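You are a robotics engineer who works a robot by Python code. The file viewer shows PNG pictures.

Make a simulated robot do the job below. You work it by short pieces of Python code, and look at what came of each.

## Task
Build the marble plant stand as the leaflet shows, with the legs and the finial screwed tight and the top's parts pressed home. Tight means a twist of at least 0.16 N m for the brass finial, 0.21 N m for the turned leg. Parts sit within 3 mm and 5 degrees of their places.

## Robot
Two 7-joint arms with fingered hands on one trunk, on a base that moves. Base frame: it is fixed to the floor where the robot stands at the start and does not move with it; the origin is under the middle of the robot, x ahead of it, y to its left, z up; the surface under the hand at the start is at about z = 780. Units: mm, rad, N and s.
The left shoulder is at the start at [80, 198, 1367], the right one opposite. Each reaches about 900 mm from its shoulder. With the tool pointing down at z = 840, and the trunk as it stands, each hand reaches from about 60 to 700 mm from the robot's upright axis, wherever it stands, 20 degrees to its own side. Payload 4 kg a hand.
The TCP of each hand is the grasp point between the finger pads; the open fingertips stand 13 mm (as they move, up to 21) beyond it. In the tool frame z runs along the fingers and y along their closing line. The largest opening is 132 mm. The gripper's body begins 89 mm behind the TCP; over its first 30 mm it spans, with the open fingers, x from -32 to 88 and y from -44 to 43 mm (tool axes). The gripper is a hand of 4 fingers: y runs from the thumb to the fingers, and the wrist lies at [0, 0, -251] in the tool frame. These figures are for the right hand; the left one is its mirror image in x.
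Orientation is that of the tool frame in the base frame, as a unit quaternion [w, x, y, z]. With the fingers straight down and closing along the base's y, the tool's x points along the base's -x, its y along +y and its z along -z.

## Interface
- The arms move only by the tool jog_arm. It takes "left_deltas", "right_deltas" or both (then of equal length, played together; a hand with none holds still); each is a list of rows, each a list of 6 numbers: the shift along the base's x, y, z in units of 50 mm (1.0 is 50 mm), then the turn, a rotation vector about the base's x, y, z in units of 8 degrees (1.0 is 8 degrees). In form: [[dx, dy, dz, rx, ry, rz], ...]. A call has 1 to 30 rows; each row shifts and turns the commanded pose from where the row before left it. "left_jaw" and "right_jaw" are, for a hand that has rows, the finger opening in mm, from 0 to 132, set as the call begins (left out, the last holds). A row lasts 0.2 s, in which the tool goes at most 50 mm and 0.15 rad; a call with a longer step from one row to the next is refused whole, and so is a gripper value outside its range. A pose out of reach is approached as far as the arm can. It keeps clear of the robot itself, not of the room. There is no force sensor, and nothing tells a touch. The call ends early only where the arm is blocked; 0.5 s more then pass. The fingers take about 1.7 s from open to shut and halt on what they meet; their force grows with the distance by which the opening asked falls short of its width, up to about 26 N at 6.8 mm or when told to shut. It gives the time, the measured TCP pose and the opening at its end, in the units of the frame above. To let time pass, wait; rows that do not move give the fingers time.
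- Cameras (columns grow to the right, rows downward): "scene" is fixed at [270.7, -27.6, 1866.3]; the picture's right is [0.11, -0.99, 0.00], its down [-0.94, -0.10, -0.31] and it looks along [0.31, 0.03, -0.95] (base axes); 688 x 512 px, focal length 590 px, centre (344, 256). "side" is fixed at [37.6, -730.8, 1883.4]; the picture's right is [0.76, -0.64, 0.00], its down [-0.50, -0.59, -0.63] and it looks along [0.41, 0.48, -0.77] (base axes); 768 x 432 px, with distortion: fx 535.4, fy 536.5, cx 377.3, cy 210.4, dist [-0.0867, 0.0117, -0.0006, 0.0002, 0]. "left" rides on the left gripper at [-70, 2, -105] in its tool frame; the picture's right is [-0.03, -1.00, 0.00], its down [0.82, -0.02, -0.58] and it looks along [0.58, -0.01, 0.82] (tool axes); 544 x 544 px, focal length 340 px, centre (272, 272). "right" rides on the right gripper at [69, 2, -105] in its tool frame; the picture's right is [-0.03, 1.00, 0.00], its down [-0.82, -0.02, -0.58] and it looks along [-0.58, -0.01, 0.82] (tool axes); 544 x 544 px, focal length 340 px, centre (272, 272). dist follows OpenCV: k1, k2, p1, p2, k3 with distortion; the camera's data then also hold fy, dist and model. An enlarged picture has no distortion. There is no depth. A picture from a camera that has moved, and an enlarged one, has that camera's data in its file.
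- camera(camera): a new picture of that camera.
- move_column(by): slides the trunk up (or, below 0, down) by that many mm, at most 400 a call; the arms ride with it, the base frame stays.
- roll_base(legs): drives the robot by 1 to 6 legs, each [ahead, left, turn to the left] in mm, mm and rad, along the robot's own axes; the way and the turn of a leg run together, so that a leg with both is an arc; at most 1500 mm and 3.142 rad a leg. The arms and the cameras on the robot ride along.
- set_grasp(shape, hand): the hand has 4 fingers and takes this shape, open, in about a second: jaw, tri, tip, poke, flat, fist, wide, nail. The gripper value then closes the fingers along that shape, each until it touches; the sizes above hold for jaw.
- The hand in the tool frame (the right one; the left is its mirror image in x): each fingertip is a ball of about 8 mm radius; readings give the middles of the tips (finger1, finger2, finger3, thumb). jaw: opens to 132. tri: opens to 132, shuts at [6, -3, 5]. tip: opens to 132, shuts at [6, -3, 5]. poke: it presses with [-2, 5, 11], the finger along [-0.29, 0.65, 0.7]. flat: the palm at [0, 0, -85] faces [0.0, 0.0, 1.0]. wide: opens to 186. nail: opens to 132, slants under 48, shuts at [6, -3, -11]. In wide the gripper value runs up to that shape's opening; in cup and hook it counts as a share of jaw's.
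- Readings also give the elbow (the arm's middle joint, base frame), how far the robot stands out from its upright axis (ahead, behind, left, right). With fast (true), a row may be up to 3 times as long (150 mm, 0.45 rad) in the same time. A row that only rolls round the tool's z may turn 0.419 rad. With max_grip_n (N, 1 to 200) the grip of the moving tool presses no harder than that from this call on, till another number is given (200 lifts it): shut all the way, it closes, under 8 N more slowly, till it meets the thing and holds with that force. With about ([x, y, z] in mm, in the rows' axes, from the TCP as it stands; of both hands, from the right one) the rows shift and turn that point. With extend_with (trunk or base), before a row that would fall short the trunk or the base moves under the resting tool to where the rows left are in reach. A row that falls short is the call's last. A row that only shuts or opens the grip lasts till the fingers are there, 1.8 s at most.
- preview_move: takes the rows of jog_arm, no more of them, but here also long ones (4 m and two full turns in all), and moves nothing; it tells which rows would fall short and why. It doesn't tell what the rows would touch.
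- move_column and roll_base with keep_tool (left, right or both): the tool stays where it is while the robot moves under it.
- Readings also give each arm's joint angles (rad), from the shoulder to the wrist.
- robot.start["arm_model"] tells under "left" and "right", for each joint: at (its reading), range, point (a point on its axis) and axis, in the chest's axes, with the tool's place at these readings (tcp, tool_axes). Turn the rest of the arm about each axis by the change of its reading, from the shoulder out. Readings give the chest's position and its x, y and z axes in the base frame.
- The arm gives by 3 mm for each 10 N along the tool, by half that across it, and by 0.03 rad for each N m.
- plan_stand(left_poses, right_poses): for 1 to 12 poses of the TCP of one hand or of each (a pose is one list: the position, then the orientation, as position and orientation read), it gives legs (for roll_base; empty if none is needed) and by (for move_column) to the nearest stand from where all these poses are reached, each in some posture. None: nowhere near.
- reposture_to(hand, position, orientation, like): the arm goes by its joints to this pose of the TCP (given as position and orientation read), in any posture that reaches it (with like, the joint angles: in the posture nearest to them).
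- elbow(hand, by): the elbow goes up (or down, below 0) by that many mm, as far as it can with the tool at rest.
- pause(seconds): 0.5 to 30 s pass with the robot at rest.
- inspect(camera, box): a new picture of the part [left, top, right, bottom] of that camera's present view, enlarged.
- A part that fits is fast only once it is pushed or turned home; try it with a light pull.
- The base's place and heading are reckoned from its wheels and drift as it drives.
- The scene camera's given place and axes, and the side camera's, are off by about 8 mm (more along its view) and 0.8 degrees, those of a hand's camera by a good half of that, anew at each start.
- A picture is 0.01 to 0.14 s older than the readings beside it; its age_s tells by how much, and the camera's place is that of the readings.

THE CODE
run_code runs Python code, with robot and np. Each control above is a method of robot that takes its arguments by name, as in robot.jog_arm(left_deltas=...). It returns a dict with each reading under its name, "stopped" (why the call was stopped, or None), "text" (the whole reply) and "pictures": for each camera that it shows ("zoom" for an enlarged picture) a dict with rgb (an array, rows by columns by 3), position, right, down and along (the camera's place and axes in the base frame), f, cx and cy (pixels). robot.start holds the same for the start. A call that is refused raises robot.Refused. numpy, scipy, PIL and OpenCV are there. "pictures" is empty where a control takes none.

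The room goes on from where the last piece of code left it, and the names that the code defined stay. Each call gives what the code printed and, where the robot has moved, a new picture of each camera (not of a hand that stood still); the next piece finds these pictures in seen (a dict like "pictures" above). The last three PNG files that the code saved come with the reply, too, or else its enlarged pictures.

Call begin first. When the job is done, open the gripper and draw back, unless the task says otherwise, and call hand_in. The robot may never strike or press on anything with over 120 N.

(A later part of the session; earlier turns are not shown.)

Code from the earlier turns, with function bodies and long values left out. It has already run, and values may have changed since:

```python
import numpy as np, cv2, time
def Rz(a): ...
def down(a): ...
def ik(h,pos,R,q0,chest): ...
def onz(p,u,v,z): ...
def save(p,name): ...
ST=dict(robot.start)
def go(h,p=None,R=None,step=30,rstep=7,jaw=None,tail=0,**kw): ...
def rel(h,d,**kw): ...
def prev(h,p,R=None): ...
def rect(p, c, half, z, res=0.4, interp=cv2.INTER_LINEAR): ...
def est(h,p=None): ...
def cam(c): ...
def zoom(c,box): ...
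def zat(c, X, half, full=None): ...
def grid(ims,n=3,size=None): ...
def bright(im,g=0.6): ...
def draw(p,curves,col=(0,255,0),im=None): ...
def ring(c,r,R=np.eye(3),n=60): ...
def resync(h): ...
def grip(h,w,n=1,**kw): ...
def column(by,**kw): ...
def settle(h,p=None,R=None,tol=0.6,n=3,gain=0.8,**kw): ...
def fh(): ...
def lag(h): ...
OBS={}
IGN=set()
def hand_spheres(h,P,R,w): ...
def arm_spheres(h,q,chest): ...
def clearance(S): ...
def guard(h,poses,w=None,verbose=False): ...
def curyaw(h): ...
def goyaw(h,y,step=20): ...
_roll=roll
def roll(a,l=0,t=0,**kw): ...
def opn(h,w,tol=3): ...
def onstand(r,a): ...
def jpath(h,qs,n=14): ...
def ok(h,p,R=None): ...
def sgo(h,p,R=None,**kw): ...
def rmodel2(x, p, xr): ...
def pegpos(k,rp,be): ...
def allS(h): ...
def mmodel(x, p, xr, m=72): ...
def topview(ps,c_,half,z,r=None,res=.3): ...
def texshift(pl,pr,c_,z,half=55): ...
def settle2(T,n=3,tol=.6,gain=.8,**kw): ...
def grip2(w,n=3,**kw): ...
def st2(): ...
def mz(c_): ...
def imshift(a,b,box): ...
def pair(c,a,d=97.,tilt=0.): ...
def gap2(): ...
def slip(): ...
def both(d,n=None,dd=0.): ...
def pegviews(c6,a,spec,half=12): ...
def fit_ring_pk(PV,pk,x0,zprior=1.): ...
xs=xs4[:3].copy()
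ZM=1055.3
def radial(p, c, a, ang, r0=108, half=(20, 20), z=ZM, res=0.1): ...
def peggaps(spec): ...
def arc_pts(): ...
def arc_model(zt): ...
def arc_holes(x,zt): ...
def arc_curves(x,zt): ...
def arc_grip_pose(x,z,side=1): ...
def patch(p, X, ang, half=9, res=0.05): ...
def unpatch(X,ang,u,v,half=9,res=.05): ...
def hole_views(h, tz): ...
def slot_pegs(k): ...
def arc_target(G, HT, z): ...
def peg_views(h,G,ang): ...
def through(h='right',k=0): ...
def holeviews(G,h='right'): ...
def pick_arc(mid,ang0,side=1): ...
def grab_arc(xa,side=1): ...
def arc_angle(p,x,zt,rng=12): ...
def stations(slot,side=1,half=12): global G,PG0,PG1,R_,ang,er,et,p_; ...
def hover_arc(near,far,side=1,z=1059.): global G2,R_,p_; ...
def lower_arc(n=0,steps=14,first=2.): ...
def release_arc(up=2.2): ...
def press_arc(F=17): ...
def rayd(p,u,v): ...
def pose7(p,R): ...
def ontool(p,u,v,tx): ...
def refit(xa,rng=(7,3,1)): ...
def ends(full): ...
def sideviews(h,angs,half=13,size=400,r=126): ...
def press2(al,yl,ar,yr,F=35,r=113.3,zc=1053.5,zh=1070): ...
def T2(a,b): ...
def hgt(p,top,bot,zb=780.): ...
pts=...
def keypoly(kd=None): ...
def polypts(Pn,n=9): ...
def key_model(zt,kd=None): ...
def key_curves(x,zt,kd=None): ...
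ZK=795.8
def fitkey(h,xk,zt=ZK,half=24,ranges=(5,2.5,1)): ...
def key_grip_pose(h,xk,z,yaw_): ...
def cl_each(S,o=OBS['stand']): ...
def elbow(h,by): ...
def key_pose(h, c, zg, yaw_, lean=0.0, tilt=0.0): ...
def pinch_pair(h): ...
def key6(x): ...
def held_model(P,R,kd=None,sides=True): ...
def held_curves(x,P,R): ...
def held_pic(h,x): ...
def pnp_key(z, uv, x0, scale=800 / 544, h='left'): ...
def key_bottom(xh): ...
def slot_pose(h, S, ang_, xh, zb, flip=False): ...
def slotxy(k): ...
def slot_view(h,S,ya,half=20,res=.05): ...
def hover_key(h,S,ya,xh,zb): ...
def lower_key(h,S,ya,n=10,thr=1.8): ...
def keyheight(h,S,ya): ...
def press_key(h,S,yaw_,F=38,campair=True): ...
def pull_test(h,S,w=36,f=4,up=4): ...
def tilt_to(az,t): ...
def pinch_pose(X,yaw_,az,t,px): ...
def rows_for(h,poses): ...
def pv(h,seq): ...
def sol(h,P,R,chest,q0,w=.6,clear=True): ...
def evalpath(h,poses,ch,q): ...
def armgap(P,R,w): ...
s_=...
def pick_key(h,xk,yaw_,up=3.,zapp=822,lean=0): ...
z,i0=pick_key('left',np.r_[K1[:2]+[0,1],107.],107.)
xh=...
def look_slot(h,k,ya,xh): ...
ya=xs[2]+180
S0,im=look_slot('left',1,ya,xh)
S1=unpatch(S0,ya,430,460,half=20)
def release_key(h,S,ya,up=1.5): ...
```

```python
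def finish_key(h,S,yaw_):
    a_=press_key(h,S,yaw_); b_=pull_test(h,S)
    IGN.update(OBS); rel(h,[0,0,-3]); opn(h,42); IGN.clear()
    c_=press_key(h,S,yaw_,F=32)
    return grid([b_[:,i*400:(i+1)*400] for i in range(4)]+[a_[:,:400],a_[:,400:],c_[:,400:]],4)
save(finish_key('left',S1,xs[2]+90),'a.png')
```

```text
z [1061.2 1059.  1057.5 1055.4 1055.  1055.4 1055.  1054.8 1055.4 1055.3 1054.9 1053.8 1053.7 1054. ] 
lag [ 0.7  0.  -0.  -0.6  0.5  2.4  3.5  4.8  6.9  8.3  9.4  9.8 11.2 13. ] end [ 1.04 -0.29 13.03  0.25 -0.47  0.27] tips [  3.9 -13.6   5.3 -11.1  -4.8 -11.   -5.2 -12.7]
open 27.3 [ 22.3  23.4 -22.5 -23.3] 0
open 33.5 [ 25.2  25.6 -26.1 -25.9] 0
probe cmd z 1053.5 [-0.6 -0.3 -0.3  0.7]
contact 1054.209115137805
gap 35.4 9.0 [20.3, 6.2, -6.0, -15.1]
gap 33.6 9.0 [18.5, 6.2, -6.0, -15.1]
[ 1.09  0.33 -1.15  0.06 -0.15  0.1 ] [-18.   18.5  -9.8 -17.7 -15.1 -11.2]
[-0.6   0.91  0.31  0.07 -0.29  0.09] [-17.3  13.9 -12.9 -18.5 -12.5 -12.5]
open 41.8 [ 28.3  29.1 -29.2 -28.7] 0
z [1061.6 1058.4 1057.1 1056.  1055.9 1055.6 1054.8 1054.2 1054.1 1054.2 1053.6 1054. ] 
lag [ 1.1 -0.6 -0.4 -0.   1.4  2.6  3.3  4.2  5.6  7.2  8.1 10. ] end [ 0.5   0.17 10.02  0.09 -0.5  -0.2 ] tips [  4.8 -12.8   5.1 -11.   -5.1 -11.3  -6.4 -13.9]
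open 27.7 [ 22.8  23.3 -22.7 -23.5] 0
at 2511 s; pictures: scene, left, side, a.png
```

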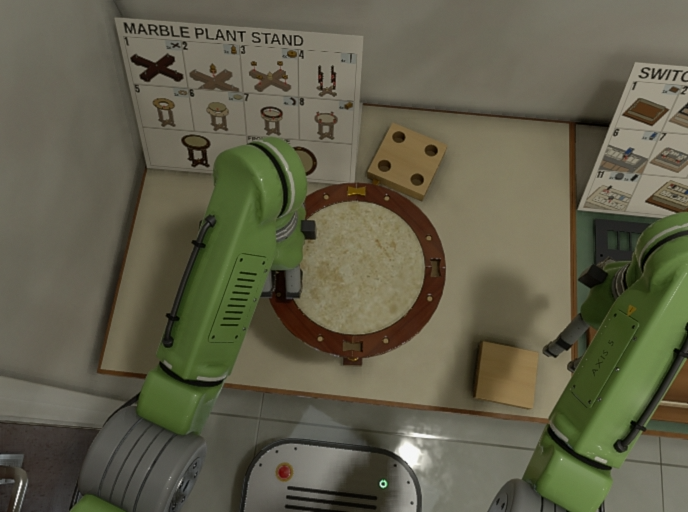

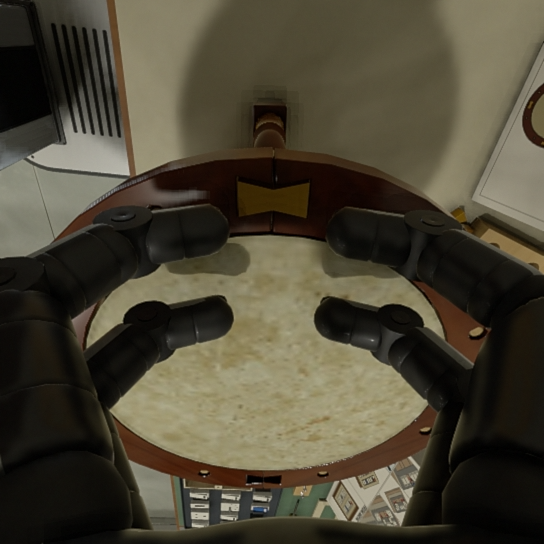

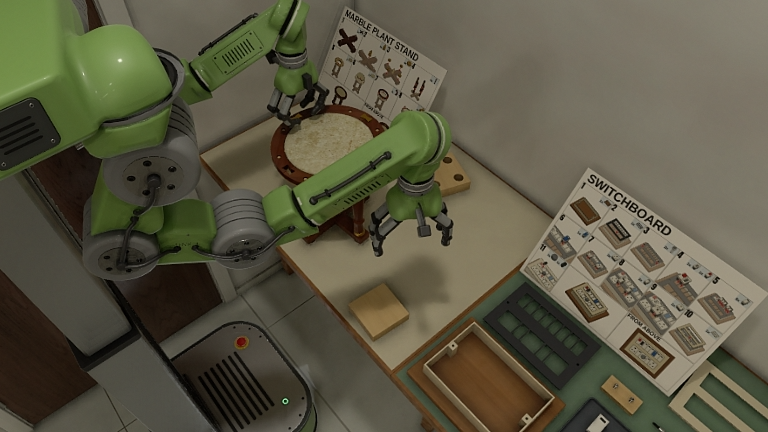

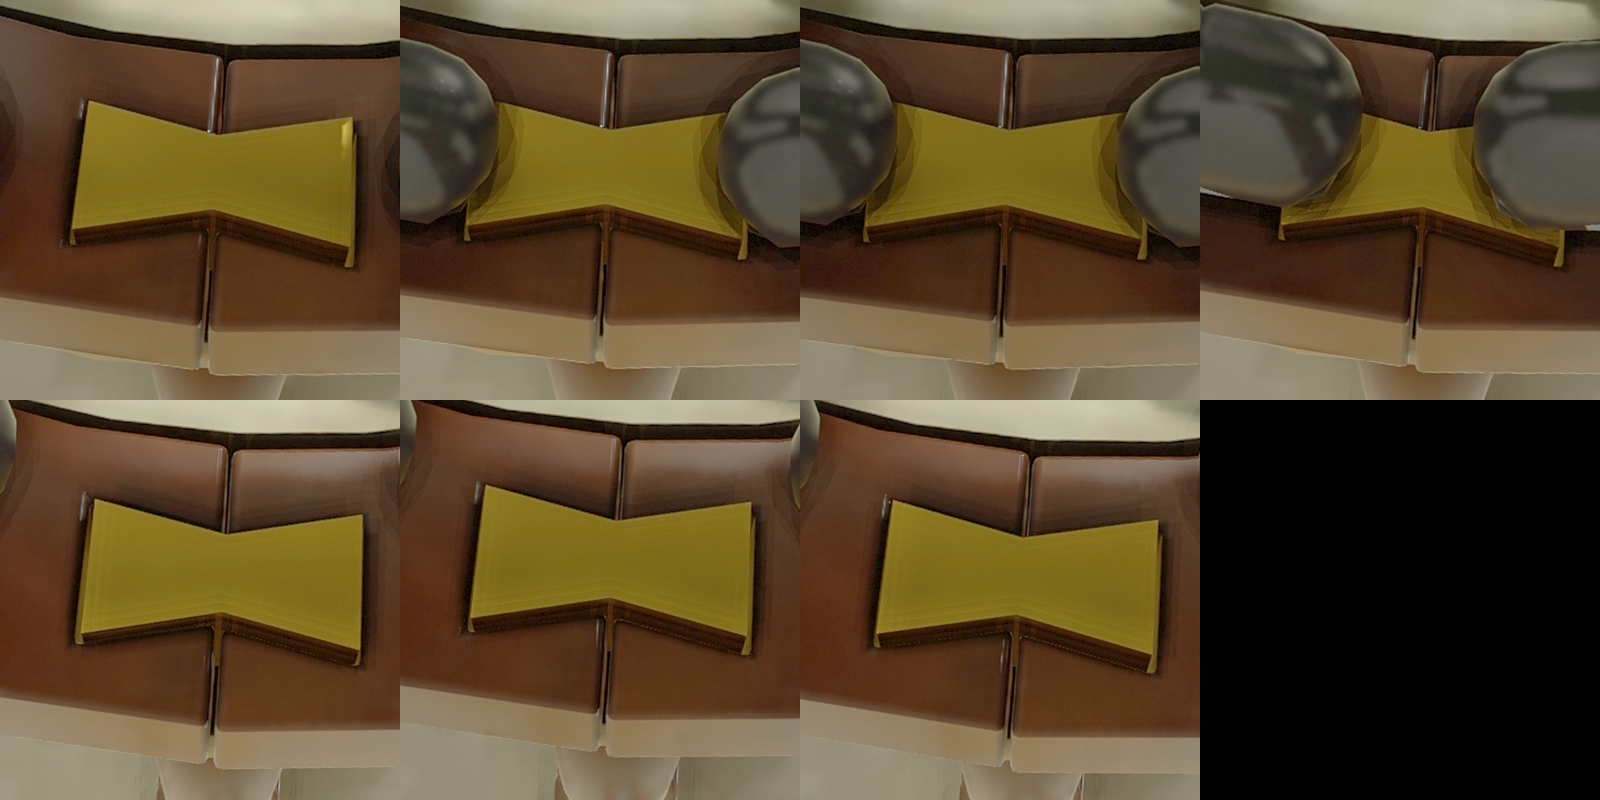

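```python
IGN.update(OBS); sgo('left',[500,290,1082],None); IGN.clear()
q0=np.array(ST['right_joint angles']); print(q0,curyaw('right'))
def rpose(X,yaw_,lean=0,tilt=0):
    R=tilt_to(yaw_+180,tilt)@tilt_to(yaw_+90,lean)@down(yaw_); return np.array(X)-R@[18,0,-11],R
print(rpose([747,8,790],175,8,0)[1][:,2],rpose([747,8,790],175,0,8)[1][:,2])
qs=q0.copy(); qs[6]=np.clip(q0[6]+np.radians(175-62)*(1 if q0[6]<0 else -1),-2.9,2.9)
for lean,tilt in ((0,0),(5,0),(0,10)):
  for bx,by in ((230,-150),(300,-150),(230,-250),(300,-250),(330,-200)):
    o=[]
    for cz in (1340,1400):
        ch=np.array([bx,by,cz],float); P,R=rpose([747,8,789],175,lean,tilt); best=None
        for s7 in (-2,2):
            qq=q0.copy(); qq[6]=s7; q,e,m,j=sol('right',P,R,ch,qq)
            if best is None or e<best[1]: best=(q,e,m,j)
        q,e,m,j=best; S=np.vstack([hand_spheres('right',P,R,26),arm_spheres('right',q,ch)]); c_=cl_each(S)
        o.append('%d: e%.0f m%.2f j%d c%.0f(%d)'%(cz,e,m,j,c_.min(),c_.argmin()))
    print(lean,tilt,bx,by,' | '.join(o))
```

```text
[ 0.38 -0.56  1.62  0.99  1.9   2.81 -1.11] 62.06850133026514
[ 0.01  0.14 -0.99] [-0.14  0.01 -0.99]
0 0 230 -150 1340: e0 m0.23 j5 c-28(34) | 1400: e9 m0.06 j5 c-7(35)
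0 0 300 -150 1340: e0 m0.33 j5 c-15(34) | 1400: e0 m0.20 j5 c-13(34)
0 0 230 -250 1340: e29 m0.08 j5 c-2(35) | 1400: e51 m0.02 j5 c-3(36)
0 0 300 -250 1340: e2 m0.12 j5 c8(35) | 1400: e24 m0.05 j5 c11(36)
0 0 330 -200 1340: e0 m0.31 j5 c2(34) | 1400: e0 m0.16 j5 c4(35)
5 0 230 -150 1340: e0 m0.17 j5 c-17(34) | 1400: e2 m0.00 j5 c-4(35)
5 0 300 -150 1340: e0 m0.26 j5 c-3(34) | 1400: e0 m0.13 j5 c-5(34)
5 0 230 -250 1340: e20 m0.01 j5 c5(35) | 1400: e43 m0.00 j5 c-3(36)
5 0 300 -250 1340: e0 m0.12 j5 c13(35) | 1400: e14 m0.00 j5 c15(35)
5 0 330 -200 1340: e0 m0.24 j5 c10(35) | 1400: e0 m0.11 j5 c10(35)
0 10 230 -150 1340: e5 m0.06 j5 c10(34) | 1400: e26 m0.00 j5 c12(35)
0 10 300 -150 1340: e0 m0.24 j5 c3(32) | 1400: e0 m0.06 j5 c18(34)
0 10 230 -250 1340: e44 m0.00 j5 c19(35) | 1400: e66 m0.00 j5 c11(36)
0 10 300 -250 1340: e16 m0.00 j5 c36(35) | 1400: e38 m0.00 j5 c29(35)
0 10 330 -200 1340: e0 m0.19 j5 c25(32) | 1400: e5 m0.00 j5 c37(34)
at 2513 s; pictures: scene, left, side
```

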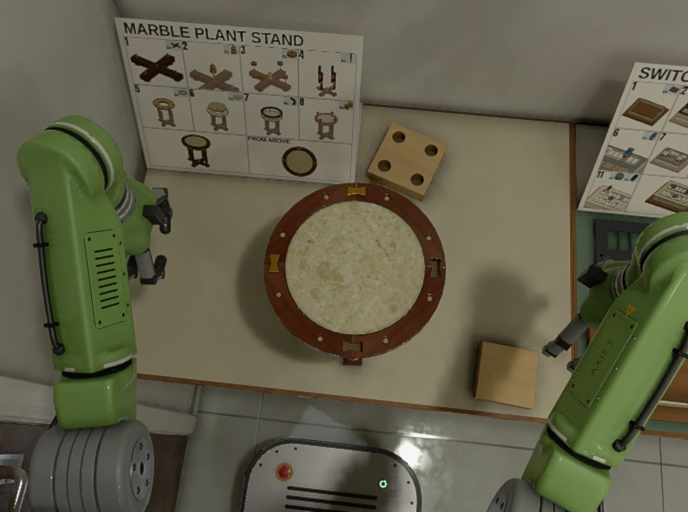

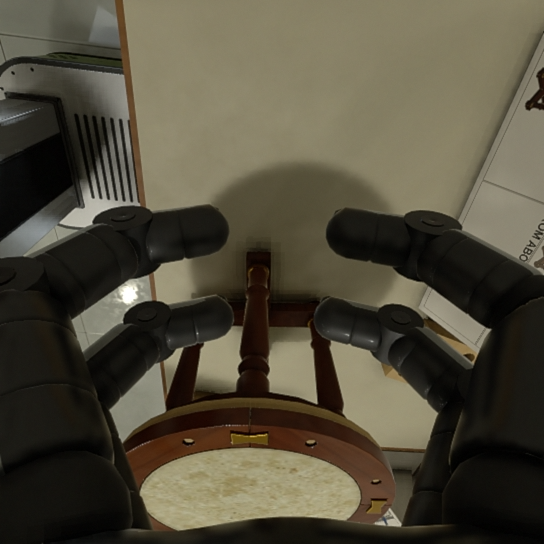

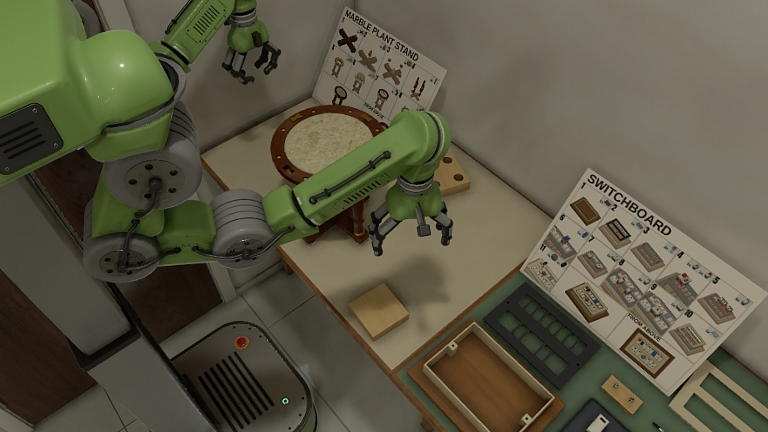

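```python
a1=zoom('side',[250,230,480,432]); 
sgo('right',[400,-330,1040],None); goyaw('right',130); settle('right',n=1)
print(prev('right',[330,-420,1000],down(170))[:150])
save(grid([bright(a1['rgb'],.6)],1,size=700),'a.png'); print(ST['stands out'],ST['robot x, y, heading'])
s_=cam('scene'); print([onz(s_,u,v,z_).round(0) for (u,v) in ((335,440),(246,500),(421,505)) for z_ in (250,350)])
```

```text
PREVIEW right /2 right hand would fall short: row 2 (row 2: the arm would meet the robot's body; short by 38.0 mm and 0.0 rad; no clear posture reaches the last pose from here; it does with the base 0.0 mm ahead and 100.0 to the left; it does with the tool turned by [-0.122
Traceback (most recent call last):
  File "code279", line 2, in <module>
    sgo('right',[400,-330,1040],None); goyaw('right',130); settle('right',n=1)
    ~~~^^^^^^^^^^^^^^^^^^^^^^^^^^^^^^
  File "code158", line 5, in sgo
    if 'every row is in reach' not in t: print('PREVIEW',h,t[:260]); raise MoveFail()
                                                                     ^^^^^^^^^^^^^^^^
MoveFail
at 2513 s; pictures: scene, side, 5355_zoom.png
```

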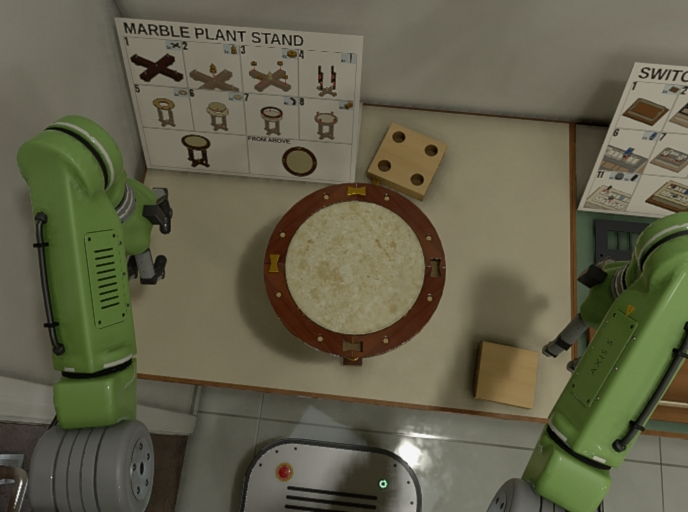

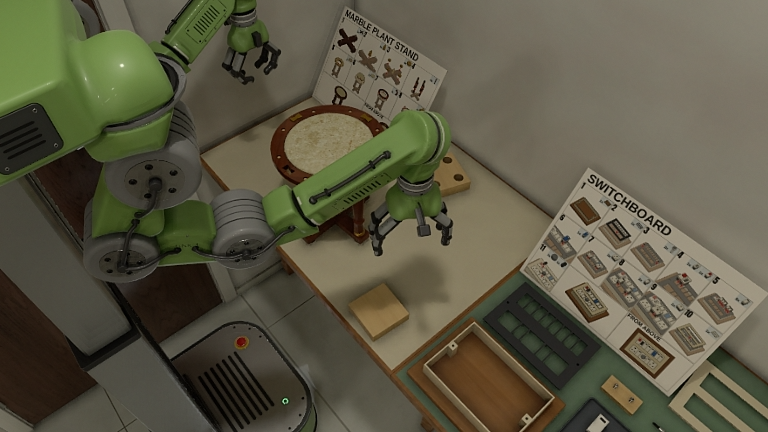

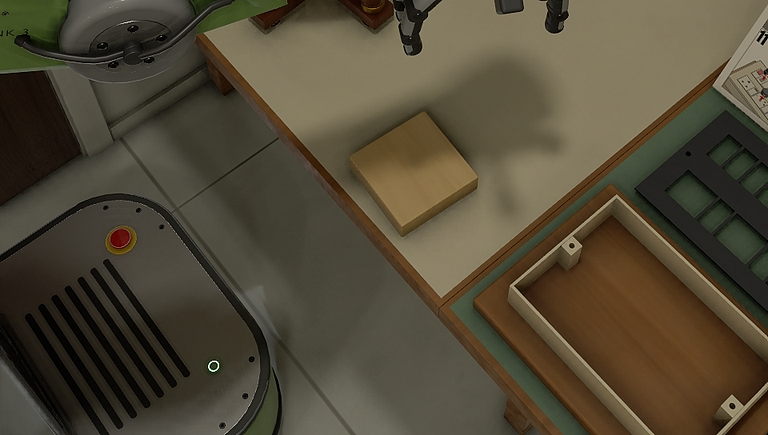

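```python
print([onz(a1,u,v,0).round(0) for (u,v) in ((504,414),(519,431),(533,424),(212,84),(224,96),(234,90))])
s_=cam('scene'); print([onz(s_,u,v,z_).round(0) for (u,v) in ((335,440),(246,500),(421,505)) for z_ in (250,350)],ST['stands out'],ST['robot x, y, heading'])
sd=cam('side'); print([T2((s_,(285,472)),(sd,(242,342))),T2((s_,(383,483)),(sd,(285,401)))])
z1=zoom('scene',[480,390,688,470]); save(grid([bright(z1['rgb'],.5),bright(zoom('side',[380,380,450,432])['rgb'],.5)],1,size=500),'a.png')
```

```text
[array([ 529., -389.,    0.]), array([ 529., -424.,    0.]), array([ 554., -430.,    0.]), array([527., 440.,   0.]), array([529., 402.,   0.]), array([552., 401.,  -0.])]
[array([291.,  19., 250.]), array([289.,  16., 350.]), array([123., 226., 250.]), array([132., 210., 350.]), array([ 159., -213.,  250.]), array([ 166., -201.,  350.])] [531.0, 275.0, 362.0, 419.0] [51.8, 8.7, 0.028]
[(array([200.82, 136.13, 260.64]), np.float64(0.8646116776956138)), (array([ 199.95, -112.92,  258.3 ]), np.float64(0.8344504734007882))]
at 2513 s; pictures: a.png
```

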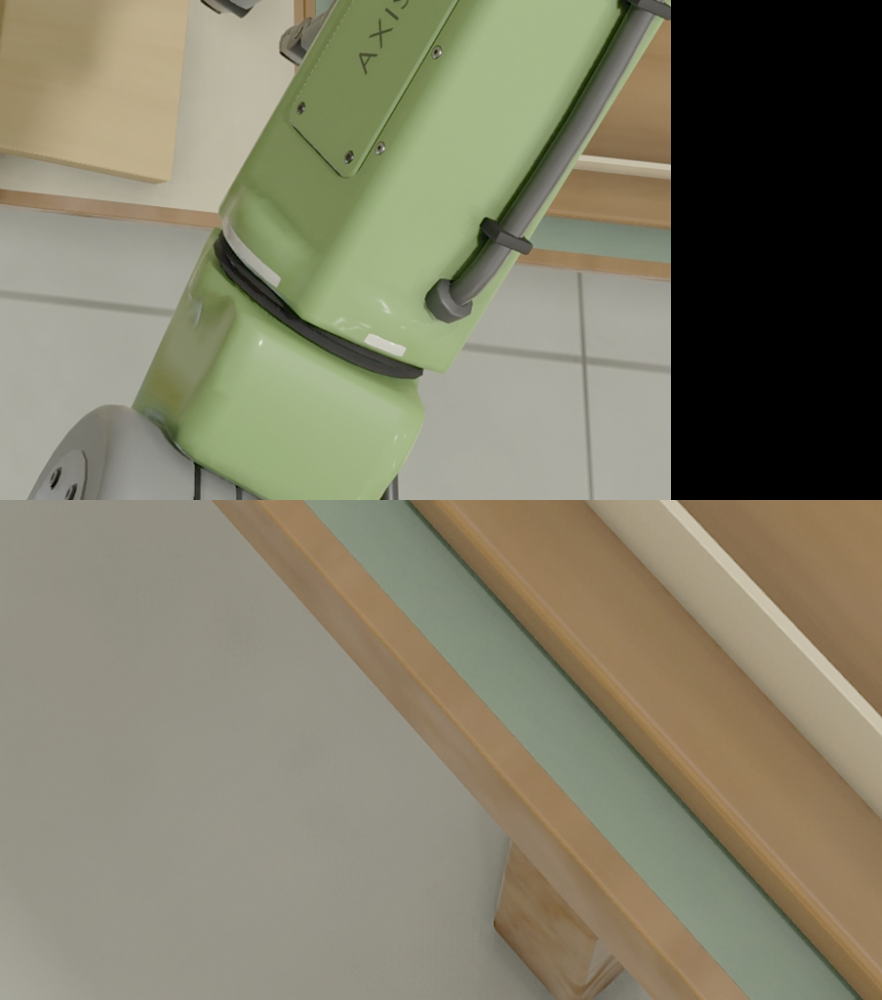

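```python
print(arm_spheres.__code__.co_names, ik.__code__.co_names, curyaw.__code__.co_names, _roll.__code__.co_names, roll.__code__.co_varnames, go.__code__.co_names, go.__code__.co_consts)
ax0=ST['chest axes']
for hd in (25,40):
  A_ch=Rz(hd); ST['chest axes']=A_ch.T.tolist()
  for lean,tilt in ((0,0),(0,8)):
    for bx,by in ((235,-220),(235,-280),(235,-340)):
      o=[]
      for cz in (1220,1280,1340):
        ch=np.array([bx,by,cz],float); P,R=rpose([747,8,789],175,lean,tilt); best=None
        for s7 in (-2,2):
            qq=q0.copy(); qq[6]=s7; q,e,m,j=sol('right',P,R,ch,qq)
            if best is None or e<best[1]: best=(q,e,m,j)
        q,e,m,j=best; S=np.vstack([hand_spheres('right',P,R,26),arm_spheres('right',q,ch)]); c_=cl_each(S)
        o.append('%d: e%.0f m%.2f j%d c%.0f(%d) q7 %.1f'%(cz,e,m,j,c_.min(),c_.argmin(),q[6]))
      print(hd,tilt,bx,by,' | '.join(o))
ST['chest axes']=ax0; print(S[[23,-1]].round(),P)
```

```text
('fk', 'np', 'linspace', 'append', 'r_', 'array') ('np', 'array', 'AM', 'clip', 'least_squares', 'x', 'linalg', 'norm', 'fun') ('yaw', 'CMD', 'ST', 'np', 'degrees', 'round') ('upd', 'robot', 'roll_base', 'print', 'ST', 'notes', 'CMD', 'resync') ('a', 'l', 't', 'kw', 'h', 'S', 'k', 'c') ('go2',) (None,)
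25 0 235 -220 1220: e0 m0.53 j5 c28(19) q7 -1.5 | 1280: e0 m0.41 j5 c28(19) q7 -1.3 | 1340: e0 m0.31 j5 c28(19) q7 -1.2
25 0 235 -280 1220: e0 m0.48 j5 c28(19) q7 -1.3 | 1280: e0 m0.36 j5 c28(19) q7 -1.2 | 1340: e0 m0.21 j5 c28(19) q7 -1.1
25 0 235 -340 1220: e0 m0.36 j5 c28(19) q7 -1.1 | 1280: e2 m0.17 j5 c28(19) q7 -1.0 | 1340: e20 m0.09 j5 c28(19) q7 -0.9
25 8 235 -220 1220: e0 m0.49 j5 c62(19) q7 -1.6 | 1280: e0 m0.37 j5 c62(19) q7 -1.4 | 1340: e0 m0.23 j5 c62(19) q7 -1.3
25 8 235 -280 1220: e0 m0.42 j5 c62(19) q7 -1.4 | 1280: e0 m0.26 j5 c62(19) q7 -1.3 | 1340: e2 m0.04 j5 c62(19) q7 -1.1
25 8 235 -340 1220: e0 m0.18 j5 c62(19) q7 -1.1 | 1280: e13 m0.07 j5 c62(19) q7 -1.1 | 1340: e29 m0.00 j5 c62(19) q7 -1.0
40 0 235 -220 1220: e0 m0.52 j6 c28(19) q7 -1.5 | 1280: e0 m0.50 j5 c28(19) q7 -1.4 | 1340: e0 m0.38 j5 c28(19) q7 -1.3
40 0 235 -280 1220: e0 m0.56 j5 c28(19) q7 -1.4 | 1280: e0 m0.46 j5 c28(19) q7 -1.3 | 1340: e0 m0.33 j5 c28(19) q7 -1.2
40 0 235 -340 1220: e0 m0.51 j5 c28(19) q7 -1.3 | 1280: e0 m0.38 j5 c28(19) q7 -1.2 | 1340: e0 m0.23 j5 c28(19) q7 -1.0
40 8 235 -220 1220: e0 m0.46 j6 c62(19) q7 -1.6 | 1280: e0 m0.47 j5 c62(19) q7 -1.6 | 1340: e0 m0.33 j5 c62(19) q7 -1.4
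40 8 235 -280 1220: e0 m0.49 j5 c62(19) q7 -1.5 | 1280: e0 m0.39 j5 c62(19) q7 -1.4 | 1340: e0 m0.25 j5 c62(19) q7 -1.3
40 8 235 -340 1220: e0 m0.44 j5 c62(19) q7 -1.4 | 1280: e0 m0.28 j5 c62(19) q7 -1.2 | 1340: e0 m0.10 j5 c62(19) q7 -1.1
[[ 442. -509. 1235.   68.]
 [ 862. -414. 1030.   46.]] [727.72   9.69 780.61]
at 2513 s; pictures: none, as the robot has not moved
```

```python
if '_as0' not in globals(): _as0=arm_spheres; _ik0=ik
def chA():
    A=np.array(ST['chest axes']).T; U,_,V=np.linalg.svd(A); return U@V
def arm_spheres(h,q,chest):
    S=_as0(h,q,np.zeros(3)).copy(); S[:,:3]=S[:,:3]@chA().T+np.array(chest); return S
def ik(h,pos,R,q0,chest):
    A=chA(); return _ik0(h,A.T@(np.array(pos)-np.array(chest)),A.T@R,q0,np.zeros(3))
print(allS('right')[[19,-1]].round(),ST['right_elbow'],allS('right')[28].round(), ik('right',*est('right'),np.array(ST['right_joint angles']),np.array(ST['chest position'])),ST['right_joint angles'])
for hd in (25,40):
  A_ch=Rz(hd); ST['chest axes']=A_ch.T.tolist()
  for lean,tilt in ((0,0),(0,8)):
    for bx,by in ((235,-220),(235,-280),(235,-340)):
      o=[]
      for cz in (1220,1280,1340):
        ch=np.array([bx,by,cz],float); P,R=rpose([747,8,789],175,lean,tilt); qq=q0.copy(); qq[6]=-1.4; q,e,m,j=sol('right',P,R,ch,qq)
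        S=np.vstack([hand_spheres('right',P,R,26),arm_spheres('right',q,ch)]); c_=cl_each(S)
        o.append('%d: e%.0f m%.2f j%d c%.0f(%d)'%(cz,e,m,j,c_.min(),c_.argmin()))
      print(hd,tilt,bx,by,' | '.join(o))
ST['chest axes']=ax0; A_ch=chA(); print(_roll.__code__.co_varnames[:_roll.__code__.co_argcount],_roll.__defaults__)
```

```text
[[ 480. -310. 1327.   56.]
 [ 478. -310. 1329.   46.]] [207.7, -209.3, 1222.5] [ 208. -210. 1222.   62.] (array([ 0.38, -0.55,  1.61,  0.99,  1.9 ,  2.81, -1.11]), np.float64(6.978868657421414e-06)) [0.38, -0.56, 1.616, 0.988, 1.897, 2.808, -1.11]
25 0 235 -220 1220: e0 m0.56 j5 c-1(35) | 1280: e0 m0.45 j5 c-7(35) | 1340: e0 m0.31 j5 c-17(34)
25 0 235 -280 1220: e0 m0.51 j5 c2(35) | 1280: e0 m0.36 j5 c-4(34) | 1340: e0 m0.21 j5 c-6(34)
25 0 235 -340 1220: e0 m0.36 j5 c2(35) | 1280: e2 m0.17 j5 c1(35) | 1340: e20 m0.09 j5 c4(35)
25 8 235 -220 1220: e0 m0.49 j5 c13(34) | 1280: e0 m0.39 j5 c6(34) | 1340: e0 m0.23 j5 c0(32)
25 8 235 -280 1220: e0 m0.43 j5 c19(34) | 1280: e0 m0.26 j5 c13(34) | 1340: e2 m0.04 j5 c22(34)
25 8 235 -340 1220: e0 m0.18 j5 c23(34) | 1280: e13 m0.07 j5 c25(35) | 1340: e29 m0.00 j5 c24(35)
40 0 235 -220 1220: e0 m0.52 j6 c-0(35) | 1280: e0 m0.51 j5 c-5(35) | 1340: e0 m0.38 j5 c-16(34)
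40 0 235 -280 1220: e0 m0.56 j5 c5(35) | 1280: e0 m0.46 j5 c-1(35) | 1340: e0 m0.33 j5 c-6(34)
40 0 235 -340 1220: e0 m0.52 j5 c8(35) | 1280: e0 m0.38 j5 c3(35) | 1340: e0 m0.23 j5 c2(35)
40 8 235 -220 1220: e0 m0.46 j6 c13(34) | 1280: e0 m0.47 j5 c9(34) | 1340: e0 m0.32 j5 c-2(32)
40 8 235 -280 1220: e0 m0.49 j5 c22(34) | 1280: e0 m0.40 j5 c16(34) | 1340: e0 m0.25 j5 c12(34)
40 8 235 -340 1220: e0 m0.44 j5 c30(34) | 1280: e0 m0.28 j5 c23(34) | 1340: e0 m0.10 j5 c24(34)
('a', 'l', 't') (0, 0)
at 2513 s; pictures: none, as the robot has not moved
```

```python
sgo('right',[450,-420,1076],None); goyaw('right',175); i0=cam('right')
q=dict(i0); im=bright(i0['rgb'],.7)
pts=[np.array([[52+x,-340+y,0.] for x,y in ((-330,-330),(330,-330),(330,330),(-330,330),(-330,-330))])]
Wp=np.vstack([np.linspace(a_,b_,20) for a_,b_ in zip(pts[0][:-1],pts[0][1:])])
save(grid([draw(i0,[Wp])],1,size=800),'a.png')
```

```text
['right hand out of reach, approached as far as the arm can: row 6 (row 6: joint 3, 7 at its end (1 is at the shoulder); short by 1.0 mm and 0.175 rad)']
Traceback (most recent call last):
  File "code283", line 1, in <module>
    sgo('right',[450,-420,1076],None); goyaw('right',175); i0=cam('right')
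                                       ~~~~~^^^^^^^^^^^^^
  File "code85", line 14, in goyaw
    if abs(d)>.01: spin(h,d,step=step)
                   ~~~~^^^^^^^^^^^^^^^
MoveFail
at 2516 s; pictures: scene, right, side
```

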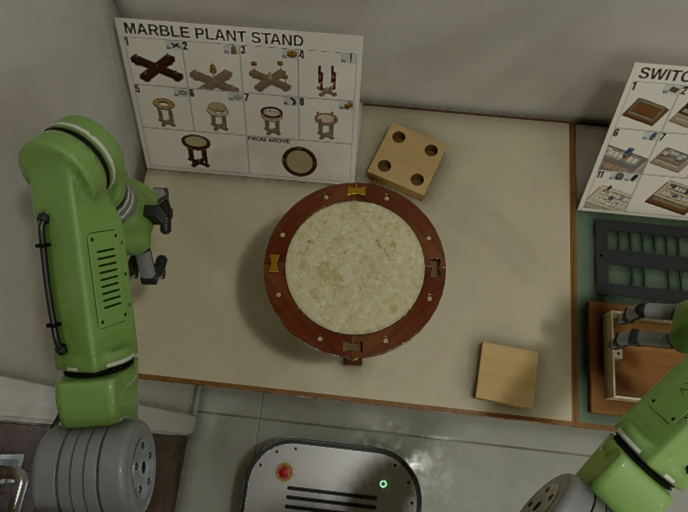

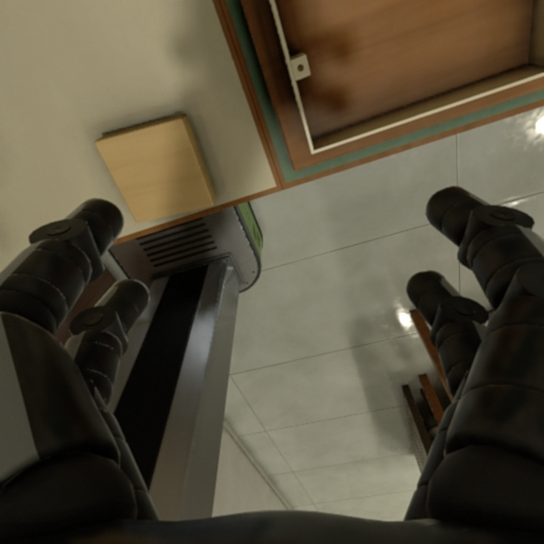

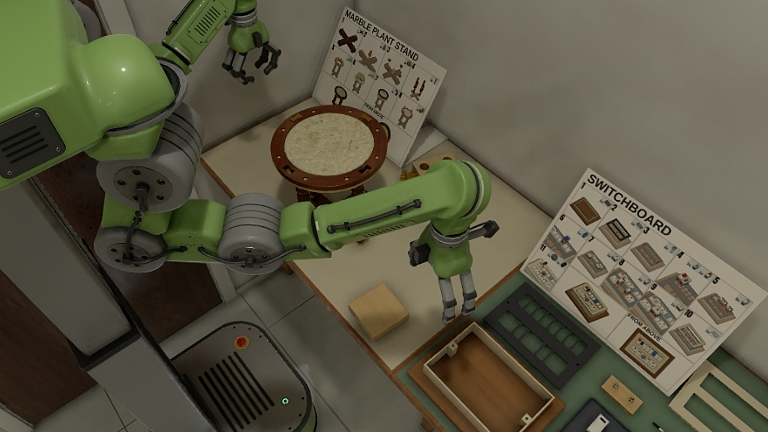

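```python
resync('right') if resync.__code__.co_argcount else resync()
i0=cam('right'); print(curyaw('right'),[onz(i0,u,v,0).round(0) for (u,v) in ((411,311),(403,386),(421,376),(400,300))])
cur=[ring(np.array([52,-340,0.]),320),ring(np.array([215,-340,0.]),320)]
save(grid([bright(draw(i0,cur),.7)],1,size=800),'a.png')
```

```text
164.74974441412738 [array([-693., -746.,    0.]), array([-1261.,  -666.,     0.]), array([-1200.,  -767.,     0.]), array([-609., -703.,    0.])]
at 2516 s; pictures: a.png
```

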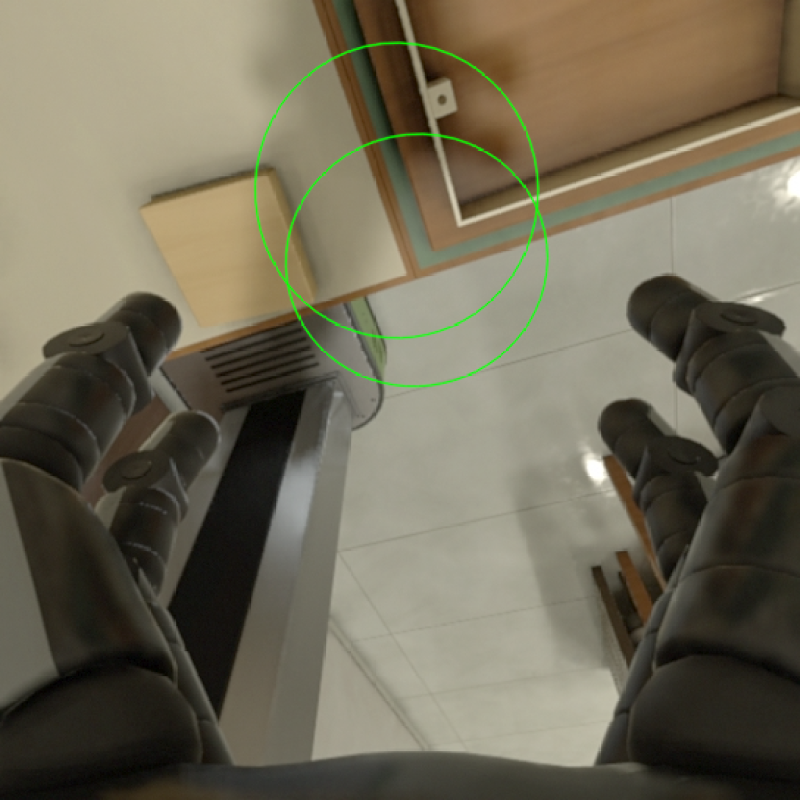

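```python
goyaw('right',125); sgo('right',[480,-330,1078],None)
def sweep(a,l,t,n=12):
    bx,by,h0=ST['robot x, y, heading']; S=np.vstack([allS('left'),allS('right')]); loc=(S[:,:3]-[bx,by,0])@Rz(np.degrees(h0)); p=np.array([bx,by,0.]); o=[]
    for i in range(n):
        p=p+Rz(np.degrees(h0+t*(i+.5)/n))@[a/n,l/n,0]; W=np.c_[loc@Rz(np.degrees(h0+t*(i+1)/n)).T+p,S[:,3]]; o.append((cl_each(W).min(),(W[:,1]+W[:,3]).max(),(W[:,0]+W[:,3]).max()))
    o=np.array(o); print('end',p.round(),'stand',o[:,0].min().round(),'ymax',o[:,1].max().round(),'xmax',o[:,2].max().round()); return o[:,0].min()>30 and o[:,1].max()<440
if sweep(0,-360,.67): _roll(0,-360,.67)
print(est('left')[0],est('right')[0],curyaw('left'),curyaw('right'))
```

```text
end [ 177. -322.    0.] stand 85.0 ymax 383.0 xmax 819.0
base [177.0, -320.7, 0.699] []
[ 351.73  178.23 1083.12] [ 721.9  -319.9  1080.64] 135.05861139077513 163.39987751064626
at 2521 s; pictures: scene, right, left, side
```

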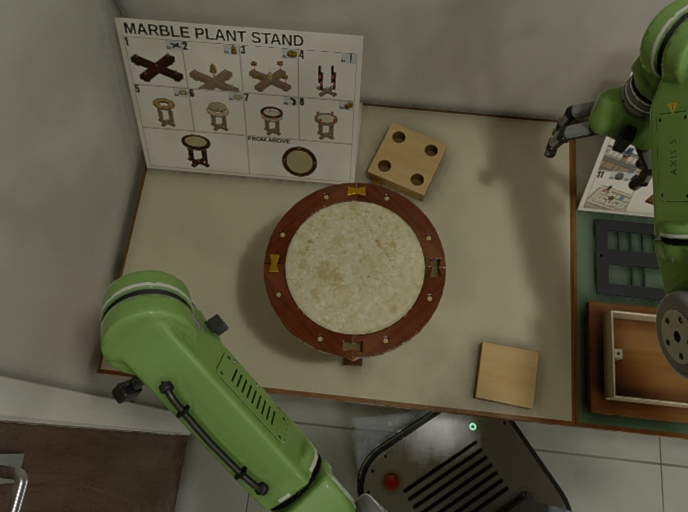

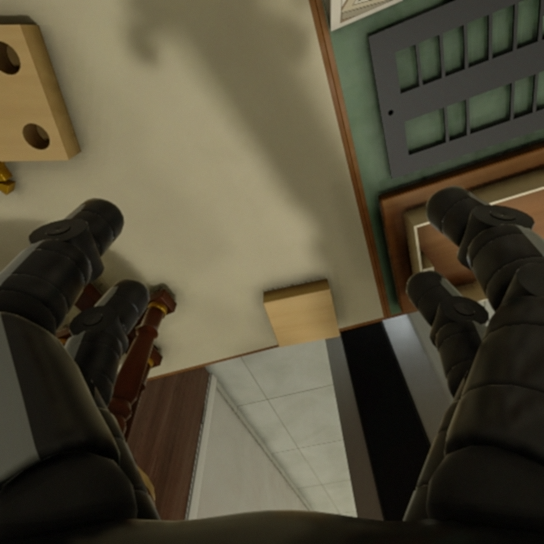

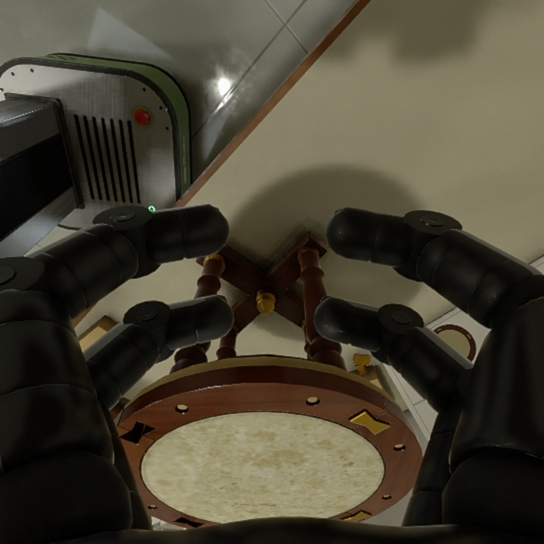

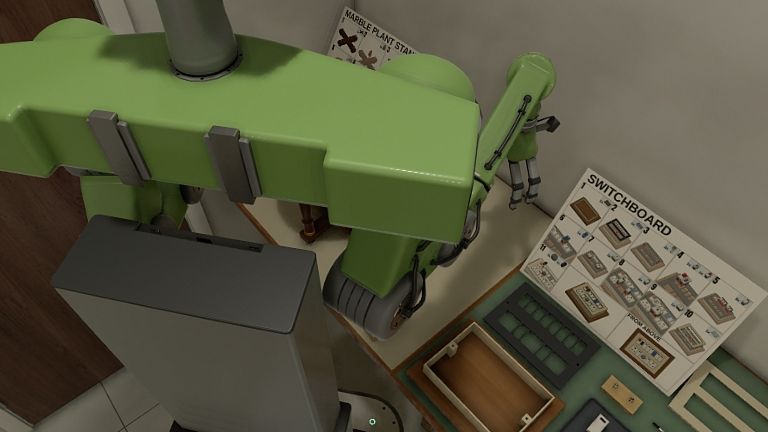

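```python
grip('right',30,n=1); sgo('right',[660,-235,1078],down(172)); sgo('left',[300,200,1080],None)
if sweep(21,-37,0): _roll(21,-37,0)
settle('left',n=1)
def stand_fit(h,c0):
    z=zat(h,np.r_[c0[:2],ZM],150); return z
z=stand_fit('left',xs); im,X_,Y_=rect(z,xs[:2],140,ZM,res=.35); im=bright(im); n=im.shape[0]
for r_ in (97.8,127.5): cv2.circle(im,(int(n*8-8),int(n*8-8)),int(r_/.35*16),(0,255,0),1,cv2.LINE_AA,4)
save(im,'a.png'); print(im.shape,X_.shape if hasattr(X_,'shape') else X_, np.ravel(X_)[[0,-1]],np.ravel(Y_)[[0,-1]])
dz=1225-ST['chest position'][2]
for h in ('left','right'):
    S=allS(h); print(h,[round(cl_each(S+[0,0,dz*f_,0]).min()) for f_ in (0,.25,.5,.75,1)],ST[h+'_elbow'],(S[:,2]-S[:,3]).min()+dz)
```

```text
end [ 217. -336.    0.] stand 96.0 ymax 275.0 xmax 800.0
base [215.6, -335.0, 0.701] []
(800, 800, 3) (800, 800) [657.13 377.48] [ 147.98 -131.67]
left [95, 93, 79, 62, 62] [191.1, -63.3, 1223.5] 883.8061013813442
right [143, 130, 128, 135, 145] [458.1, -400.8, 1216.4] 879.574395798752
at 2529 s; pictures: scene, right, left, side, a.png
```

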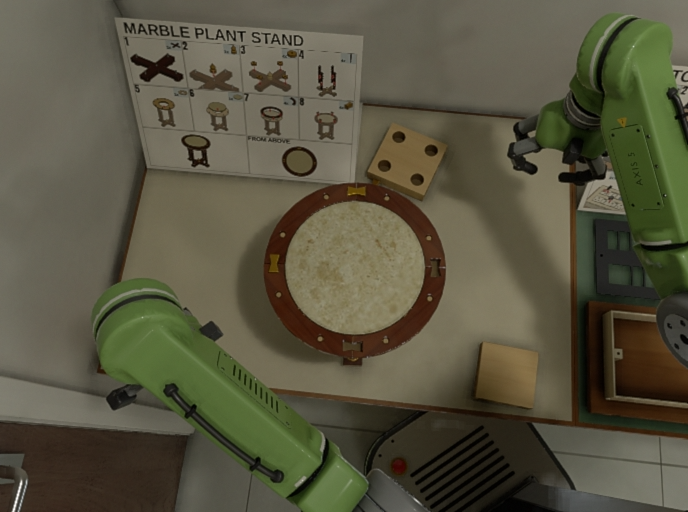

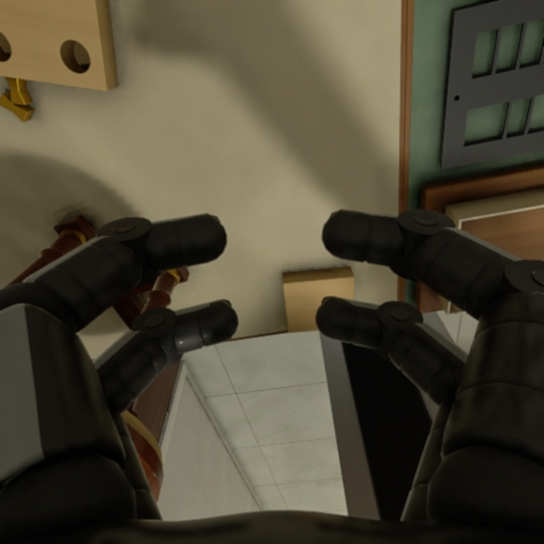

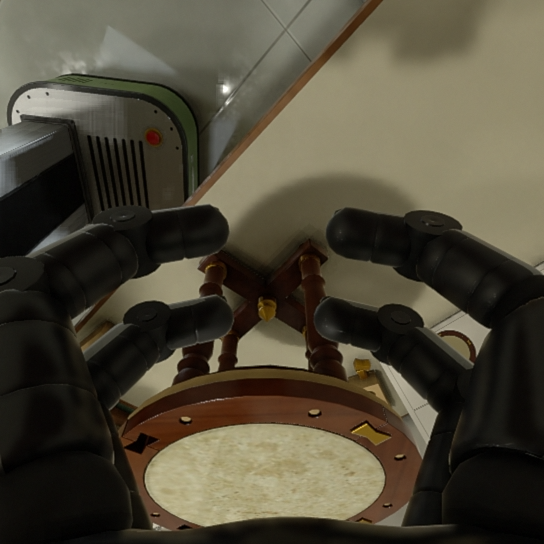

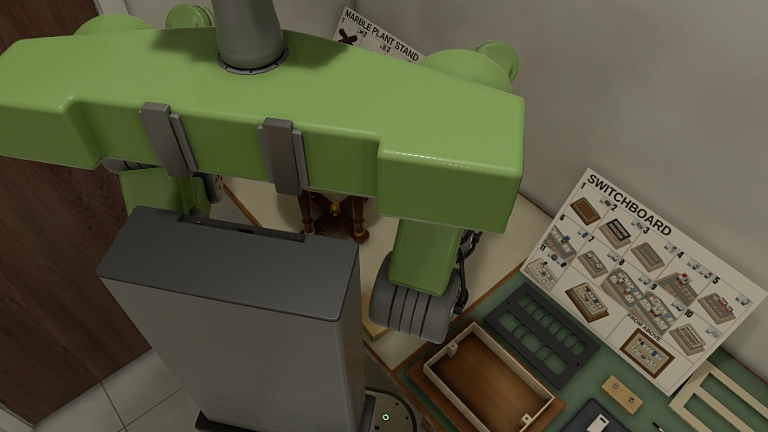

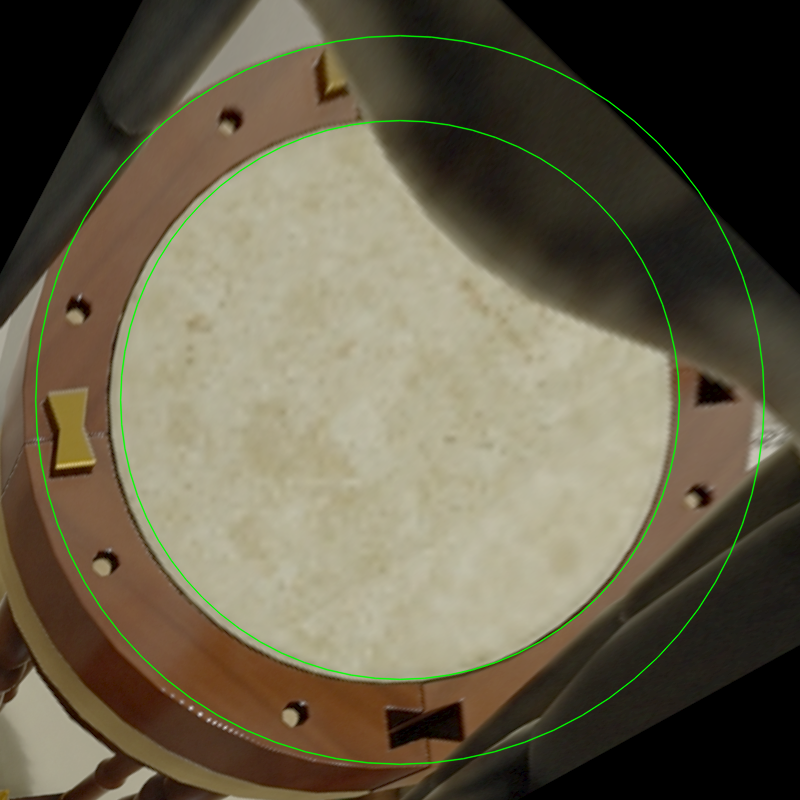

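```python
xs[:2]+=[-.7,3.3]
for k,v in list(OBS.items()):
    if k!='riser': OBS[k]=(v[0]-.7,v[1]+3.3)+tuple(v[2:])
OBS['stand']=(OBS['stand'][0],OBS['stand'][1],128,1010,1058)
column(dz); A_ch=chA(); TR=12
seq=[rpose([750,-110,880],175,0,TR),rpose([745,-10,850],175,0,TR),rpose([745,8,790],175,0,TR)]
print(pv('right',seq),guard('right',seq))
for s_ in seq[:2]: sgo('right',*s_,step=15); print(clearance(allS('right')),clearance(allS('left')),ST['right_joint angles'],ST['chest position'])
settle('right',n=1); Xc=np.array([760,12,ZK]); z=zat('right',Xc,55); save(patch(z,Xc,0,half=45,res=.1),'a.png')
```

```text
chest [217.9, -334.1, 1231.7] []
ok (29.3, 'stand', 34, array([725.,  10., 783.]))
(85.4, 'stand', 22) (57.2, 'stand', 22) [-0.009, 0.103, 1.243, 0.485, 2.244, 2.59, -1.775] [218.4, -333.4, 1246.6]
(37.4, 'stand', 34) (57.4, 'stand', 22) [-0.147, 0.517, 0.723, 0.497, 2.44, 2.354, -1.473] [218.3, -332.9, 1241.7]
at 2537 s; pictures: scene, right, left, side, a.png
```

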